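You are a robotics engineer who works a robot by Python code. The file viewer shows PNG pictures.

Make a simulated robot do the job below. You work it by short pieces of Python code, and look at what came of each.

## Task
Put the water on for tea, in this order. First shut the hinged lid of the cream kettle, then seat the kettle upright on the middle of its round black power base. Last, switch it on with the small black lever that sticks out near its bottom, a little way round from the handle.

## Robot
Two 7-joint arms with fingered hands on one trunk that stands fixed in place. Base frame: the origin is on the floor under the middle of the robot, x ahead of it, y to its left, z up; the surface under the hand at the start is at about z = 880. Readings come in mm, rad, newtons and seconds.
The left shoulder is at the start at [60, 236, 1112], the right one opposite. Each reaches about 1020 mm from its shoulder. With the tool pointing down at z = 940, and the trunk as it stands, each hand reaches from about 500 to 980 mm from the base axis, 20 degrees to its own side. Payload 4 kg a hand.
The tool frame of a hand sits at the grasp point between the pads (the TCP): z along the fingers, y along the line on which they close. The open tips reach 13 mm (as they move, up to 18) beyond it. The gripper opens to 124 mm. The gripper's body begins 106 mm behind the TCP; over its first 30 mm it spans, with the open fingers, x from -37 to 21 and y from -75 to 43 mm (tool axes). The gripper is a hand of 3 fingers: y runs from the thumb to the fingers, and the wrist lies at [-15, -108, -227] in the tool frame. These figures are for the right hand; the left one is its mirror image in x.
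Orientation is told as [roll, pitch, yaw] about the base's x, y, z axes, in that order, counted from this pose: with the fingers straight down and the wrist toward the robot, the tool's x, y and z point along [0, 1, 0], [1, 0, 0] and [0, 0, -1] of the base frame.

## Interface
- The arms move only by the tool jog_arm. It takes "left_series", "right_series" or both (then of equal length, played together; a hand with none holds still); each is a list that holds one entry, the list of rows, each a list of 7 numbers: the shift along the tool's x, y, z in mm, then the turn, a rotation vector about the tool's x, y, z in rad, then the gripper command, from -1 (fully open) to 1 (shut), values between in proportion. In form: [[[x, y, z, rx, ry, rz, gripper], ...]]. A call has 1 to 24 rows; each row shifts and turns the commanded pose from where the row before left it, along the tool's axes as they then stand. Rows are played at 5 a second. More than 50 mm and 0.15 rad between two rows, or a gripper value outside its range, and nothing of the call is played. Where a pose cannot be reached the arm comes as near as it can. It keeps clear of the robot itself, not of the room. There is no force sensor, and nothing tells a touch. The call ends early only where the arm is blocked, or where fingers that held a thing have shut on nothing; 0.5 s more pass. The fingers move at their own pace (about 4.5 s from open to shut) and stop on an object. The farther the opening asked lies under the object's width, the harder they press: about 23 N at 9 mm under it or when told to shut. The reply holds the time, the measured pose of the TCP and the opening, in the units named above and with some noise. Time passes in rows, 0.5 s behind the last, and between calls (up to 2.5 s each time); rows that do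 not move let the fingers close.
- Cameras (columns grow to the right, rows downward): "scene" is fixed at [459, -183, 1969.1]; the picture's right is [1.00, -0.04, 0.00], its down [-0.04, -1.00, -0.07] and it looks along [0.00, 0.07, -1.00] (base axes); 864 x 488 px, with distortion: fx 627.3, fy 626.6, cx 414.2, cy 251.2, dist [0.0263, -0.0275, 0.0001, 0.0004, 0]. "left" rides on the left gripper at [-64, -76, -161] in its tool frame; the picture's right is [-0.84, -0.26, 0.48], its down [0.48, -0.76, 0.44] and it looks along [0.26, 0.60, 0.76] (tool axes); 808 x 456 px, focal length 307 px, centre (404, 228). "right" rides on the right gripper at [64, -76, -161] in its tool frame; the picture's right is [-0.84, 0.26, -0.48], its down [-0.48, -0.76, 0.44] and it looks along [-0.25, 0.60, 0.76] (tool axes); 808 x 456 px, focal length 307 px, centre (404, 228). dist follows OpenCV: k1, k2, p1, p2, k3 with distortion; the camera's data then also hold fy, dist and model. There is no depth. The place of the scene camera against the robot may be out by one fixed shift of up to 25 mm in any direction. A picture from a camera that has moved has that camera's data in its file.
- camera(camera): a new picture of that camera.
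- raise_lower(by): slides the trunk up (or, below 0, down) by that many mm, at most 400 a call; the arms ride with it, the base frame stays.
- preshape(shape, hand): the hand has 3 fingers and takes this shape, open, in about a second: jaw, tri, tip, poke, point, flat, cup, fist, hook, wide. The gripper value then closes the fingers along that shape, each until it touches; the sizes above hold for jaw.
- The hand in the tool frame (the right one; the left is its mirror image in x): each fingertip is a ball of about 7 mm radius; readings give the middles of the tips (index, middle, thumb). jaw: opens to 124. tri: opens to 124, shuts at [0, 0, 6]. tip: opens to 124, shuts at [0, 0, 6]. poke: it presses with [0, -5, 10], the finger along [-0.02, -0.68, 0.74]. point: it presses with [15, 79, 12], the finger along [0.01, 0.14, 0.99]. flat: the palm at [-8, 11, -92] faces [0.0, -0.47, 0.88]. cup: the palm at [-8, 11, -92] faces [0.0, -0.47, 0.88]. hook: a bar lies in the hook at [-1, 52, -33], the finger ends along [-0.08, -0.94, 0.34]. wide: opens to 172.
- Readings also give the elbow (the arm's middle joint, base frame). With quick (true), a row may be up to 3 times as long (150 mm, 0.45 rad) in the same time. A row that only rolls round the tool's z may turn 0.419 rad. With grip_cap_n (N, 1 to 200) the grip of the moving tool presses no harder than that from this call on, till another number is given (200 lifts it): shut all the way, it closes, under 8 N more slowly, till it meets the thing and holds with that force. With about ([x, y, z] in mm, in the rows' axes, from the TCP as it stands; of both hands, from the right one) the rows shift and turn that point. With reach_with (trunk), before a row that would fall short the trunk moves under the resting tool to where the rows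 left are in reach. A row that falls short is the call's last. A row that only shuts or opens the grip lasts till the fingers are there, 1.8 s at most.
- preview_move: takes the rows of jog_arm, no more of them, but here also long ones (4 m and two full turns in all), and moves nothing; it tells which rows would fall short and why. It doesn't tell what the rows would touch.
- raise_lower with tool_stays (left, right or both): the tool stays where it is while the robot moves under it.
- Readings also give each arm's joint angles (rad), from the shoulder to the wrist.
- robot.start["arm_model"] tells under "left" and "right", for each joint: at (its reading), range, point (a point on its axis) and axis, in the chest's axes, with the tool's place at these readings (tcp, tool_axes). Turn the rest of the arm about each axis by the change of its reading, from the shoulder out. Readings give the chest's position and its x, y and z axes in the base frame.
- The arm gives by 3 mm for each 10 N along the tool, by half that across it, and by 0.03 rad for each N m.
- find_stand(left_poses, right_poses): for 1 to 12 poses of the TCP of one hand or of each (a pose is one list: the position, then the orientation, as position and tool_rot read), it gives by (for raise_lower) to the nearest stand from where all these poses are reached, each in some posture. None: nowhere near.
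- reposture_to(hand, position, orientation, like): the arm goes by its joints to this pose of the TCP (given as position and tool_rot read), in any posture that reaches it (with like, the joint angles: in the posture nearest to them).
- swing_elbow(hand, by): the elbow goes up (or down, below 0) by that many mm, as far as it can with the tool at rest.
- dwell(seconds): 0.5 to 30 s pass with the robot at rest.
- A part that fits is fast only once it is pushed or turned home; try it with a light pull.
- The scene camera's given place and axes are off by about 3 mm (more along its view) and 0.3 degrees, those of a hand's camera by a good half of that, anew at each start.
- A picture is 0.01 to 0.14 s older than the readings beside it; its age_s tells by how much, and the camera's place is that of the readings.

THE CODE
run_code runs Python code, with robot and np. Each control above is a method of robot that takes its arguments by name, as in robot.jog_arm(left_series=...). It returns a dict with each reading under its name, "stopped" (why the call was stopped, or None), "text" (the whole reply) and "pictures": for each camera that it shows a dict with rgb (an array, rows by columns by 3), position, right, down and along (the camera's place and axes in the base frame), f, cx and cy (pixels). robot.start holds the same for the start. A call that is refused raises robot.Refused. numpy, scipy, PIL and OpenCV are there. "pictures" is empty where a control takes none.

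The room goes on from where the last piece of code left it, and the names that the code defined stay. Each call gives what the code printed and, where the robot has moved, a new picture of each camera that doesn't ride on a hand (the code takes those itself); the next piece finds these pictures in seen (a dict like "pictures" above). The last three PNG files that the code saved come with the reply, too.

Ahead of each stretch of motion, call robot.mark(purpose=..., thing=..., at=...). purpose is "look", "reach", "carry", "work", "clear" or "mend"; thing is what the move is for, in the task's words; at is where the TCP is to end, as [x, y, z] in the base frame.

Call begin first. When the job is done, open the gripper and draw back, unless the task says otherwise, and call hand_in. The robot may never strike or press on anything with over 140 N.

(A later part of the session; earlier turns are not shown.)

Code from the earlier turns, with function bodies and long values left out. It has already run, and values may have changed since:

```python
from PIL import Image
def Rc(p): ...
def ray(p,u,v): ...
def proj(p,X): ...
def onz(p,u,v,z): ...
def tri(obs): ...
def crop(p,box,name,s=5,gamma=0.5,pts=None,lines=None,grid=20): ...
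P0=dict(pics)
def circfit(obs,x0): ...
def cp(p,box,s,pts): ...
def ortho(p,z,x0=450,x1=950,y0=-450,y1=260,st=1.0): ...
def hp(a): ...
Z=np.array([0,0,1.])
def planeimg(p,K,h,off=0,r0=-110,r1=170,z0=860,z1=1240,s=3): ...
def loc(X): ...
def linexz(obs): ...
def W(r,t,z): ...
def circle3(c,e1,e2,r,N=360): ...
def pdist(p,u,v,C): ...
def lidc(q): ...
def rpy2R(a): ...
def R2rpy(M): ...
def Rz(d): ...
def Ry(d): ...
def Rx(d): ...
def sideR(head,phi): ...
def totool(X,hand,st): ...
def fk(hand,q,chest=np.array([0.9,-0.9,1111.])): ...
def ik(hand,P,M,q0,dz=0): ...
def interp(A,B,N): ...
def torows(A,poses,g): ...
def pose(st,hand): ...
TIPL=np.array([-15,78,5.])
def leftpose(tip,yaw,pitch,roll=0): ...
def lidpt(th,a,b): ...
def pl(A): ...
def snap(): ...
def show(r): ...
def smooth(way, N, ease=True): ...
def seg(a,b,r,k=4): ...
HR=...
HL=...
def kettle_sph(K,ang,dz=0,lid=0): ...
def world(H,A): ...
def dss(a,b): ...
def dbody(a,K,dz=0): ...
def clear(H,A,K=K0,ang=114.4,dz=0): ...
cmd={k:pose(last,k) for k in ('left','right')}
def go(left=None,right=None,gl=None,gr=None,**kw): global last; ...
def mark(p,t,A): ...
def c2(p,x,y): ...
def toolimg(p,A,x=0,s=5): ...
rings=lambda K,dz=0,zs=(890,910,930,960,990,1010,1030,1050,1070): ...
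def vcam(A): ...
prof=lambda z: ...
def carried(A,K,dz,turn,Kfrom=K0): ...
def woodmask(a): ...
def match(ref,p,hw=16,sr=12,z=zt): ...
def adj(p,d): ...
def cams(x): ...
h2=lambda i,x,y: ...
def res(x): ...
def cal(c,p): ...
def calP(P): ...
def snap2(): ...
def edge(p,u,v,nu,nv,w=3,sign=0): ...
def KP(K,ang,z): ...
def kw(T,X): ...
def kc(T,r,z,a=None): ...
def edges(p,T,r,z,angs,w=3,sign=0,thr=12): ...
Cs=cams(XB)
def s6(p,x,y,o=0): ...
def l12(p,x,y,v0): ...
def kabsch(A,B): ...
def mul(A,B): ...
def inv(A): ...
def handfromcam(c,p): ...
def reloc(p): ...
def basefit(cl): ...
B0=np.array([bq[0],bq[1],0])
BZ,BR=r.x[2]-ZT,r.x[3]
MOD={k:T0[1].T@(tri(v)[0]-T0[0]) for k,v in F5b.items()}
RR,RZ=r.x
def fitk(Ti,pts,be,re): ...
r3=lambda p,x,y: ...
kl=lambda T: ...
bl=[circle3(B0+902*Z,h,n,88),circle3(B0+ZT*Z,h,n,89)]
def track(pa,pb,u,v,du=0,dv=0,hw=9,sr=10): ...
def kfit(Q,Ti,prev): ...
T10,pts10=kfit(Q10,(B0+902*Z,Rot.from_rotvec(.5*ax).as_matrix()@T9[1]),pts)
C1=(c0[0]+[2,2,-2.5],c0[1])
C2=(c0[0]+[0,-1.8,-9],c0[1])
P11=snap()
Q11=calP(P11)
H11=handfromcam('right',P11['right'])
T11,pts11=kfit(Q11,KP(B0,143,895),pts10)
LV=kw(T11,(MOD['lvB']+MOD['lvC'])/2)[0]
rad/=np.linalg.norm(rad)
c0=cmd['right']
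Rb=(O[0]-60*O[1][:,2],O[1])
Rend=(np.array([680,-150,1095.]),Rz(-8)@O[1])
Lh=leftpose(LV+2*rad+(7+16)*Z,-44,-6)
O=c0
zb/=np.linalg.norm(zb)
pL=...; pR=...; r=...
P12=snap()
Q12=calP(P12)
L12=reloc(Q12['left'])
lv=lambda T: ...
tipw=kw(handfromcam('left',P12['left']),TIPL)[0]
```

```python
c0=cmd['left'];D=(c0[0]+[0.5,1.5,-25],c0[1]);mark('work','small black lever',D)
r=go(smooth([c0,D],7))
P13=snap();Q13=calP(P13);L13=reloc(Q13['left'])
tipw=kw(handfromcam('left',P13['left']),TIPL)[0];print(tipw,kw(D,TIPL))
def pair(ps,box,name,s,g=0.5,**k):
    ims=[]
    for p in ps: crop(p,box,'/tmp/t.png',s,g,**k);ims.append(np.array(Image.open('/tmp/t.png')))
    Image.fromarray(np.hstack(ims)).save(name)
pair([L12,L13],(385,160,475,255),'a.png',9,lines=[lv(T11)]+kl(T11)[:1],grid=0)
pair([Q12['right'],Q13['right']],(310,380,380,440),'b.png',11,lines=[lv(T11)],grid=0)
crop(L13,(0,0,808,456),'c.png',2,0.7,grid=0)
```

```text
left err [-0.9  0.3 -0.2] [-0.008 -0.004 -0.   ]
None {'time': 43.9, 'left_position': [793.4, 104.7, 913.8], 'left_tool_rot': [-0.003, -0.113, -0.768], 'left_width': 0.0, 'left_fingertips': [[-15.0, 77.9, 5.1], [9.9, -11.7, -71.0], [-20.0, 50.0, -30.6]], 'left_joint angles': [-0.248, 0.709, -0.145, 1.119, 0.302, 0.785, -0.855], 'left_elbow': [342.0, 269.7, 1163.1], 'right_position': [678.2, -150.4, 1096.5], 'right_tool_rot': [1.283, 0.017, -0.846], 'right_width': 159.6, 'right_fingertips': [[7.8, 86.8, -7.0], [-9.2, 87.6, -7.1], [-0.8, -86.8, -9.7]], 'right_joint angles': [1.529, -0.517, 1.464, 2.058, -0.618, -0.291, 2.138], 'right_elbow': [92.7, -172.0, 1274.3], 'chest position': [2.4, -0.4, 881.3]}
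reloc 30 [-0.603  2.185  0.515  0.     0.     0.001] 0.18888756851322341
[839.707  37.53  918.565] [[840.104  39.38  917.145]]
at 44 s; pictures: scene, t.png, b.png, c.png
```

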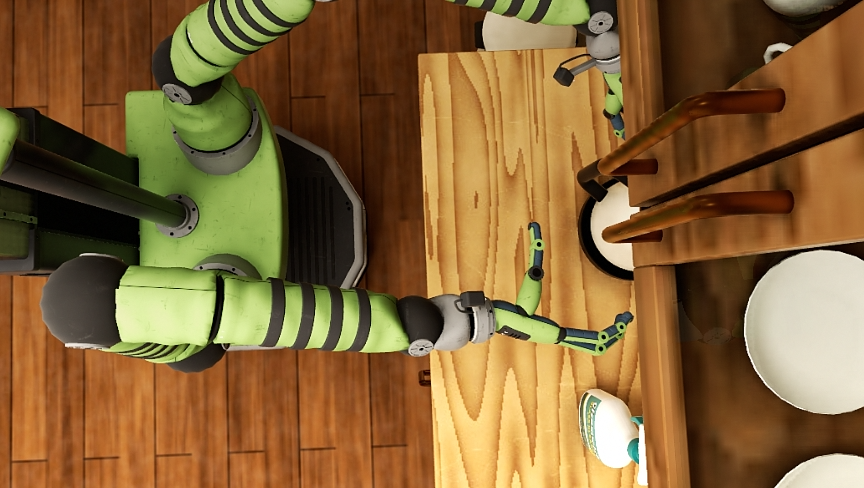

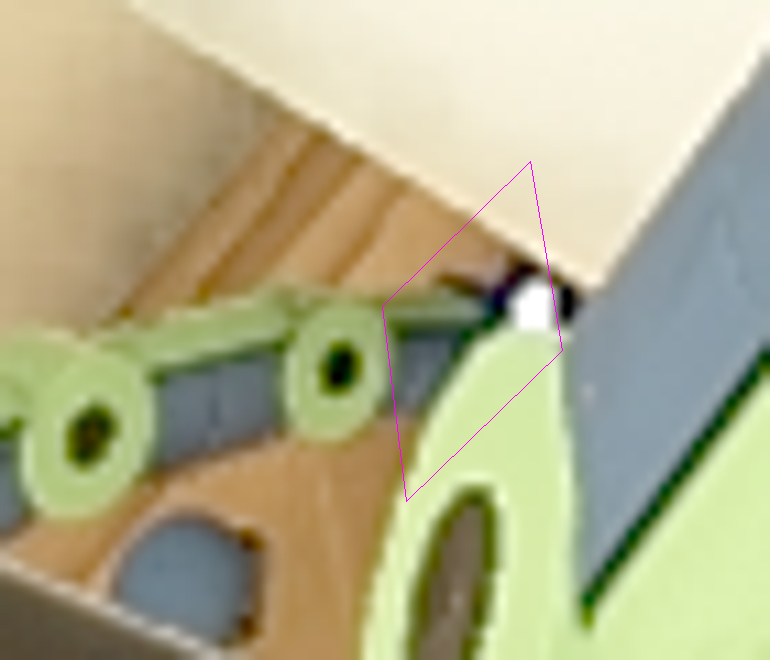

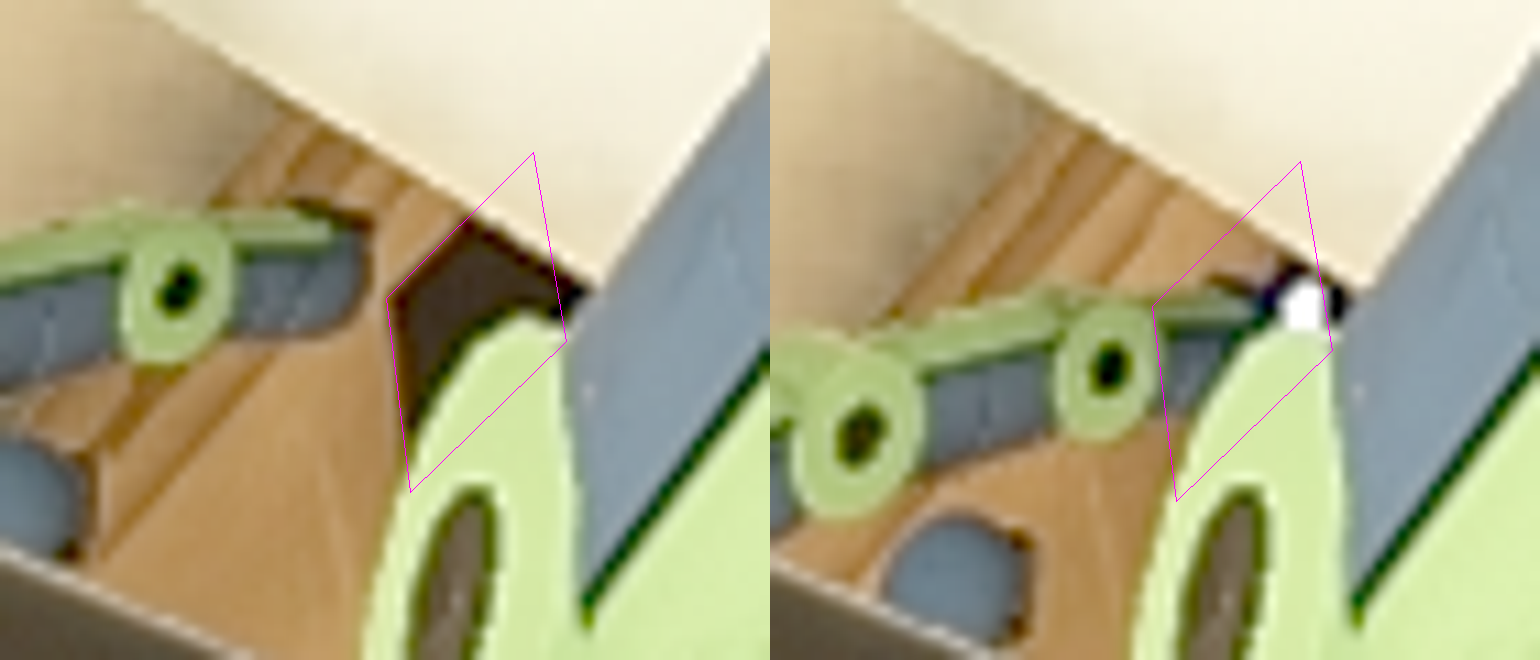

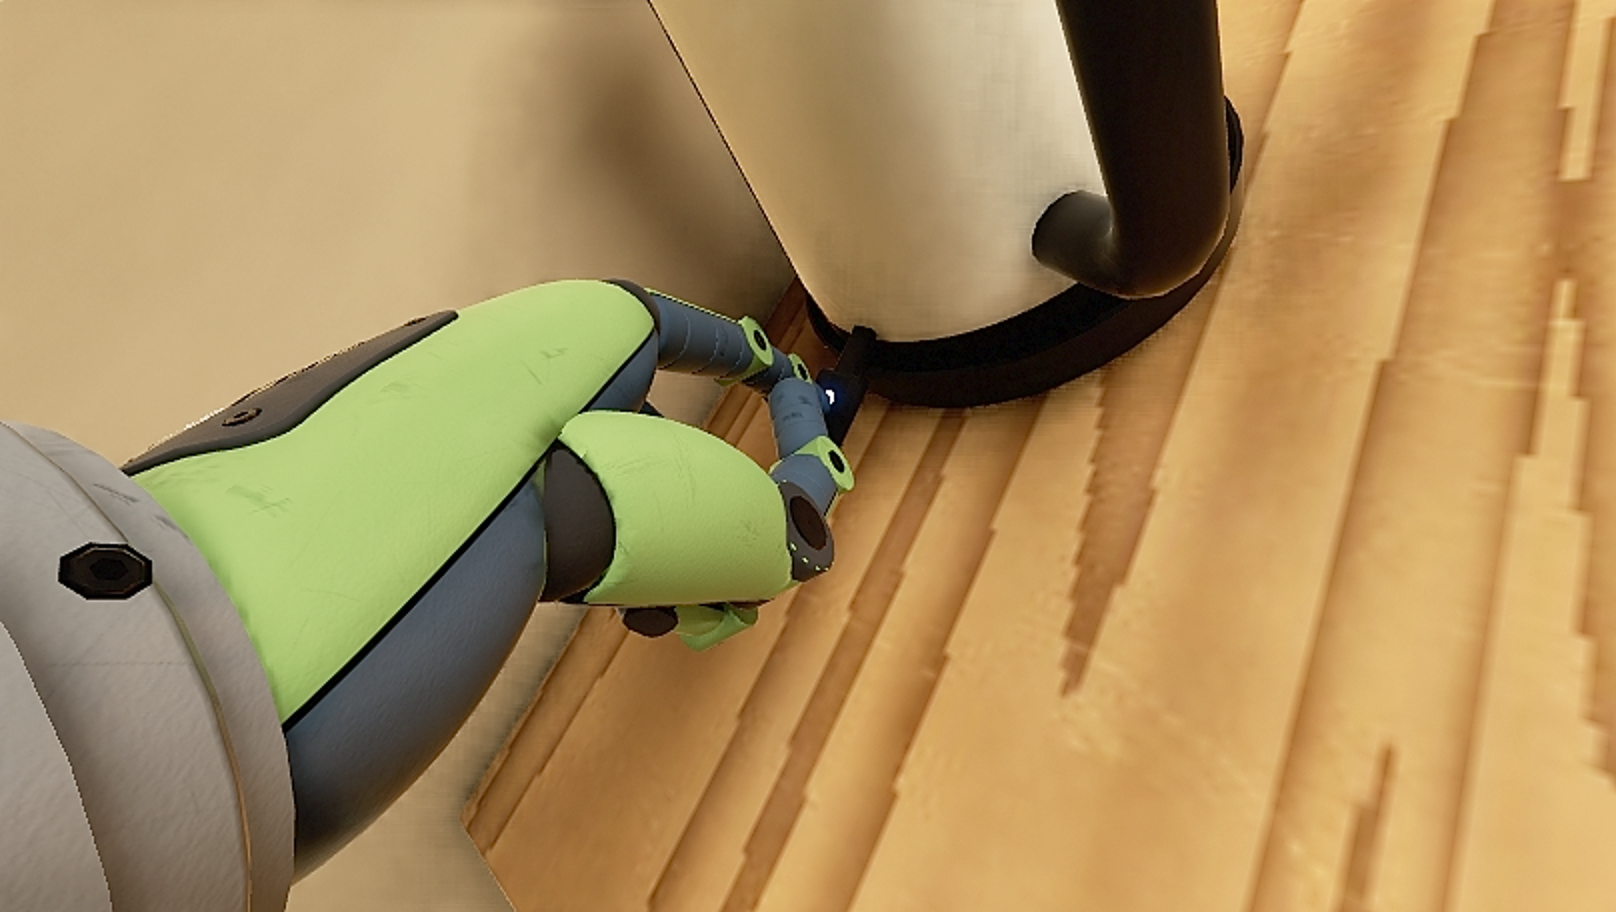

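```python
Lend=leftpose((775,135,1025),-44,-14);mark('clear','small black lever',Lend)
r=go(smooth([cmd['left'],leftpose(LV+8*rad+[-3,0,40],-44,-7),Lend],10))
P14=snap();Q14=calP(P14);L14=reloc(Q14['left'])
be=edges(Q14['scene'],T11,BR,BZ,list(range(14,120,5))+[-14,-18,-22],2,-1)+edges(L14,T11,BR,BZ,list(range(-50,-5,4)),4,-1)
T14=fitk(T11,[],be,edges(Q14['right'],T11,RR,RZ,range(20,120,6),2,1))
crop(L14,(300,0,700,300),'a.png',4,0.7,grid=0)
crop(Q14['right'],(200,180,560,456),'b.png',4,0.7,grid=0)
Image.fromarray(np.hstack([P0['scene']['rgb'][:,400:720],P14['scene']['rgb'][:,400:720]])).resize((1280,976)).save('c.png')
```

```text
left err [ 0.4  2.6 -1. ] [ 0.     0.003 -0.002]
None {'time': 47.2, 'left_position': [730.5, 201.8, 1010.0], 'left_tool_rot': [-0.002, -0.242, -0.769], 'left_width': 0.0, 'left_fingertips': [[-15.0, 77.9, 5.1], [9.9, -11.7, -71.0], [-20.0, 50.0, -30.6]], 'left_joint angles': [-0.098, 0.405, -0.066, 1.316, 0.405, 0.829, -1.021], 'left_elbow': [252.2, 339.1, 1219.1], 'right_position': [678.1, -150.0, 1096.6], 'right_tool_rot': [1.283, 0.017, -0.846], 'right_width': 159.6, 'right_fingertips': [[7.8, 86.8, -7.0], [-9.2, 87.6, -7.1], [-0.8, -86.8, -9.7]], 'right_joint angles': [1.531, -0.517, 1.466, 2.058, -0.618, -0.291, 2.136], 'right_elbow': [92.7, -172.0, 1274.3], 'chest position': [2.2, -0.1, 881.3]}
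reloc 87 [-0.959  1.639 -0.368  0.     0.002  0.   ] 0.1107899149030942
kettle [824.231 -74.836 895.974] off [2.283 3.343] axis [ 0.002 -0.004  1.   ] lean 0.24 head 140.4
[-0.2 -0.2 -0.2  0.2  0.4  0.3 -0.1 -0.  -0.1  0.   0.   0.1 -0.1  0.2  0.1  0.1 -0.1  0.1 -0.1 -0.1 -0.2 -0.3 -0.3 -0.3 -0.6  0.1 -0.3 -0.1 -0.
 -0.1  0.1  0.2  0.2  0.2  0.3  0.2 -0.2 -0.5 -0.4  0.  -0.   0.1  0.2  0.3  0.2  0.1  0.2  0.2  0.   0.   0.  -0.4 -0.4]
at 47 s; pictures: scene, a.png, b.png, c.png
```

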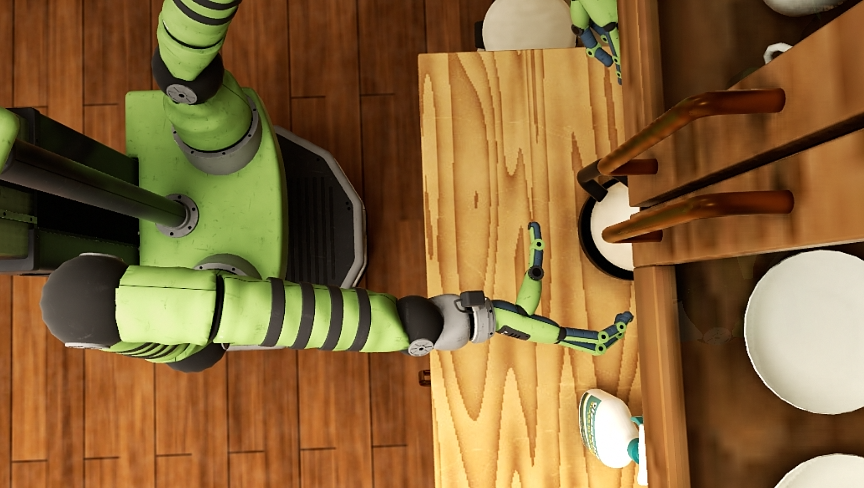

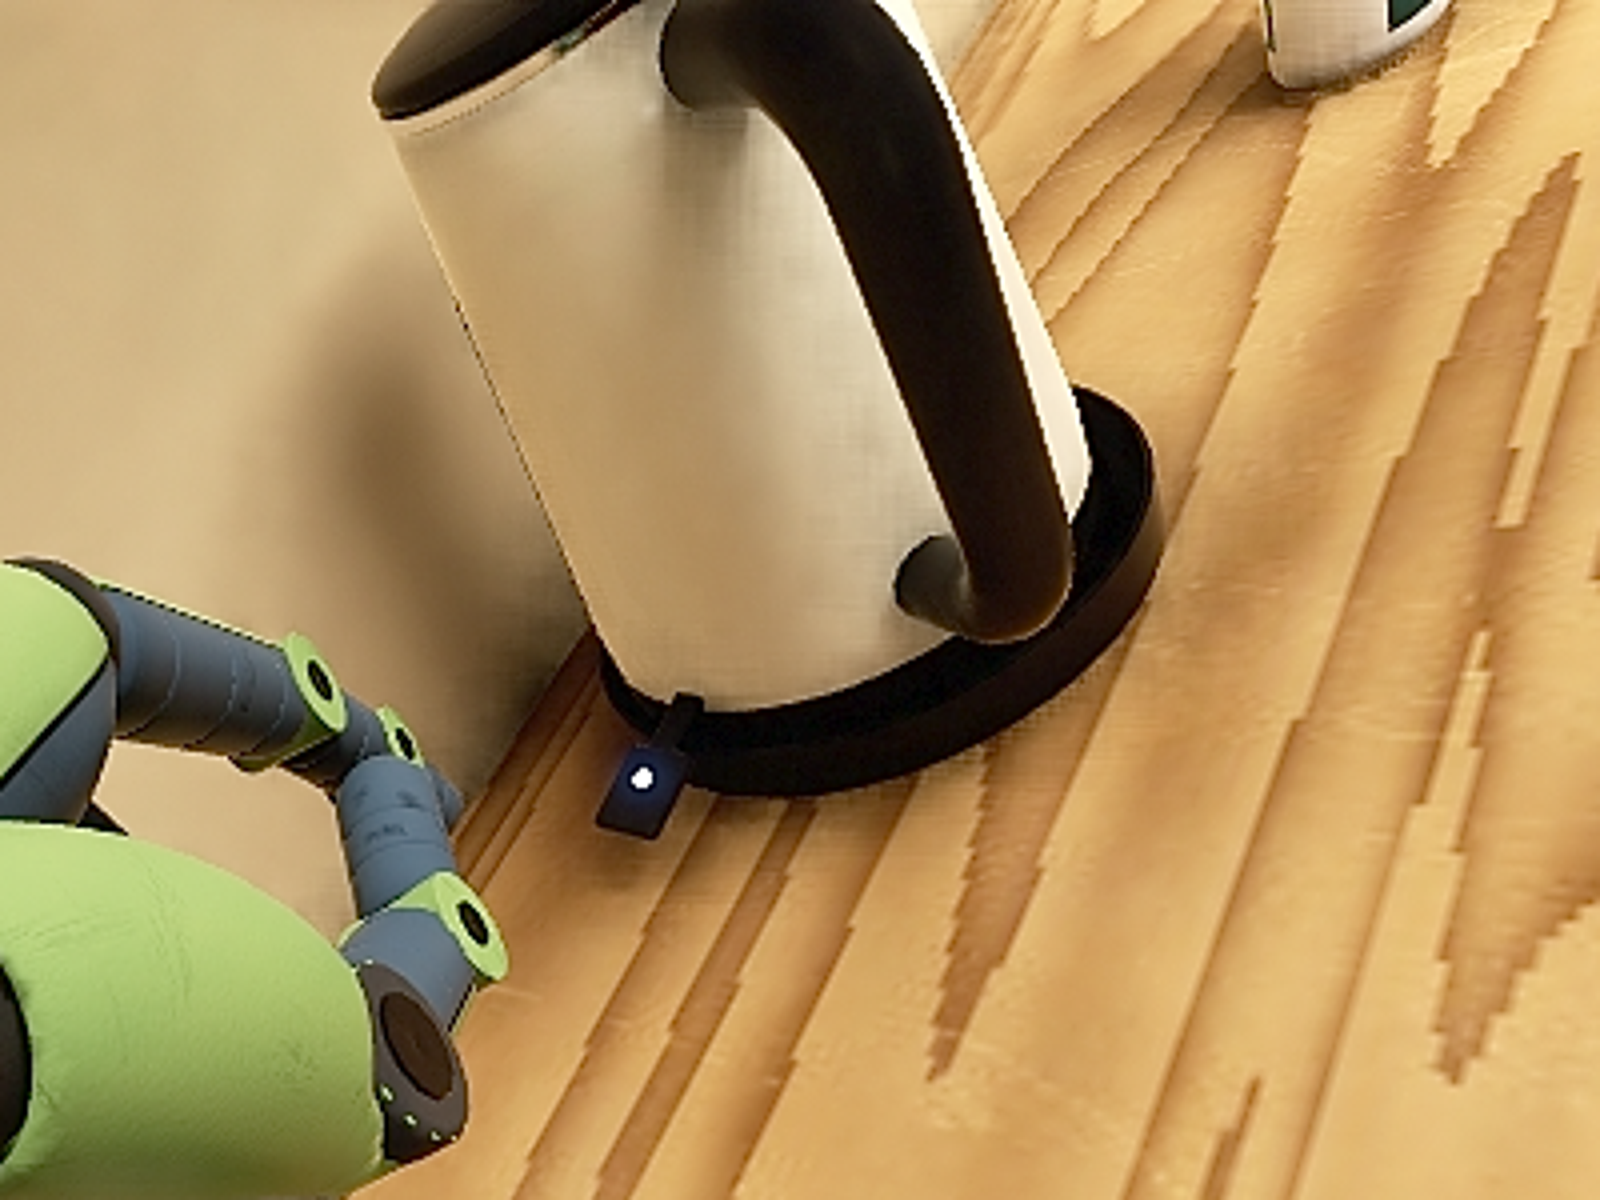

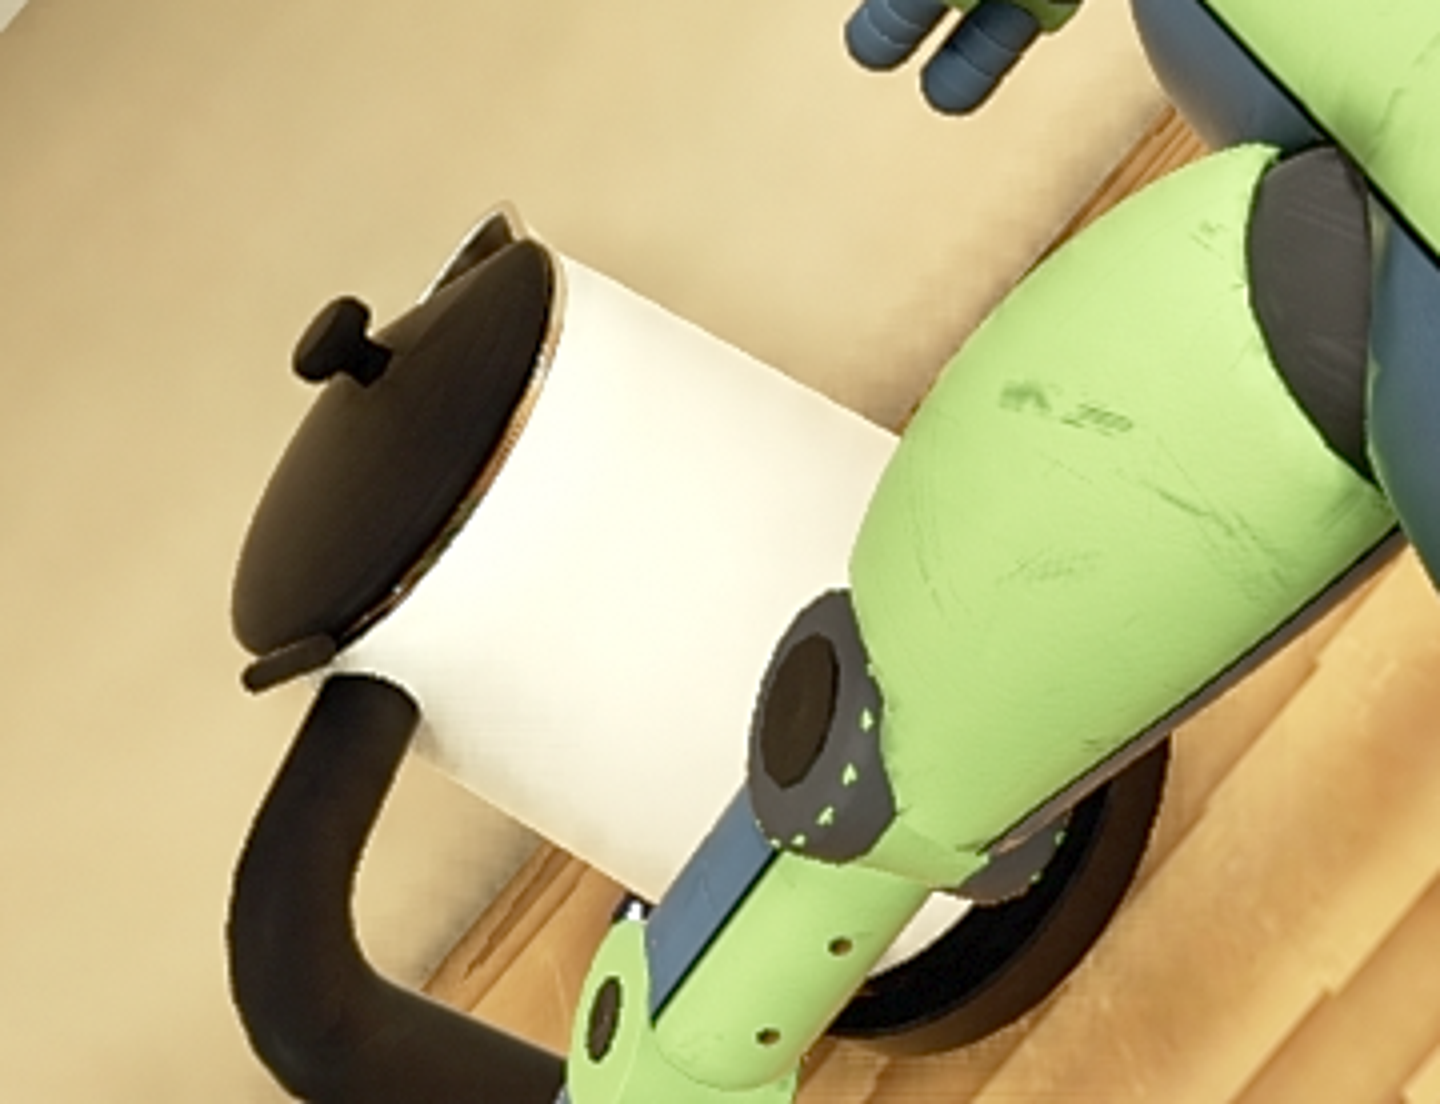

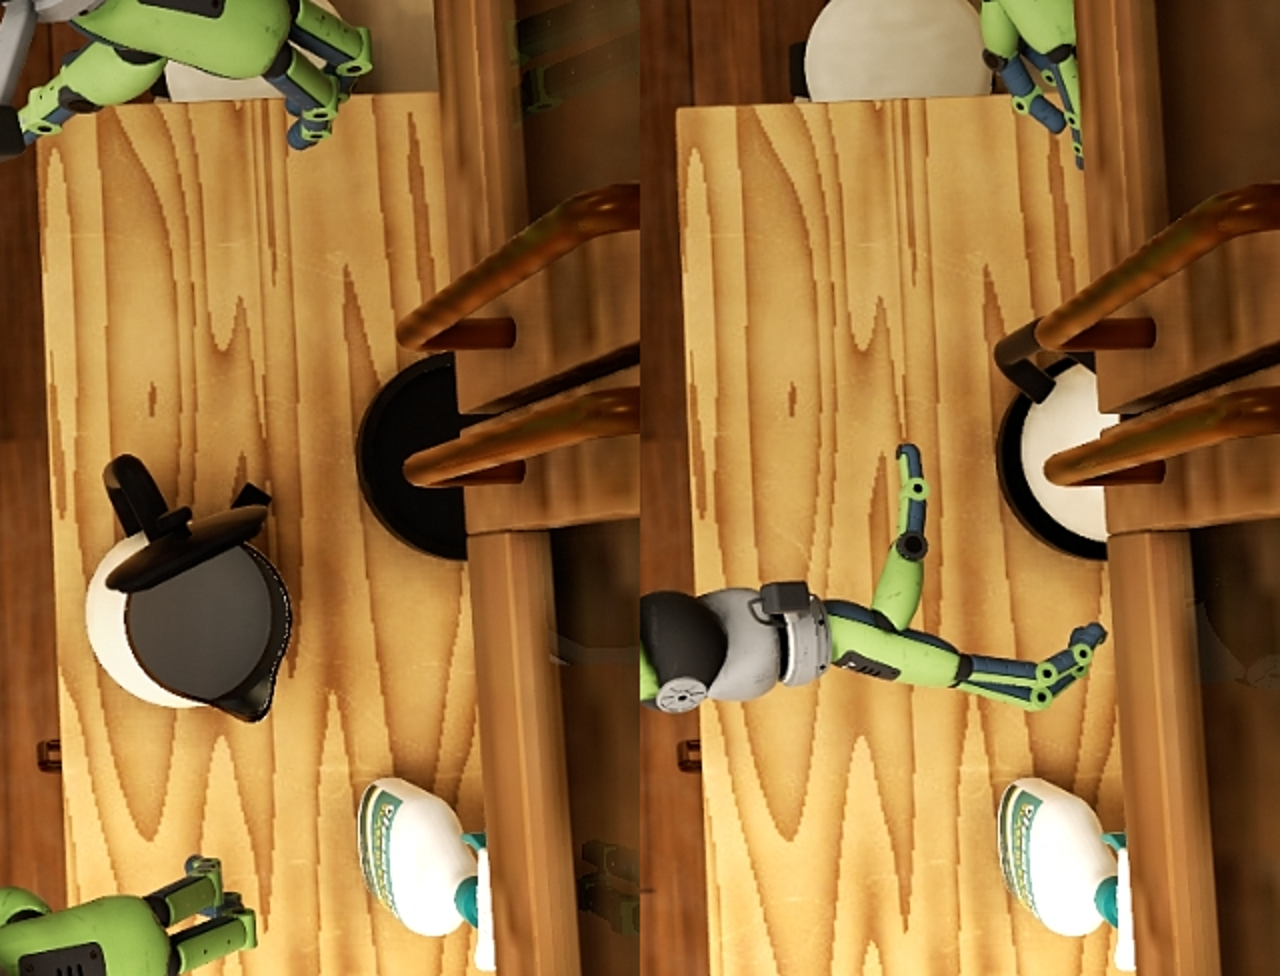

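Request:
hand_in()

```text
Handed in.
```

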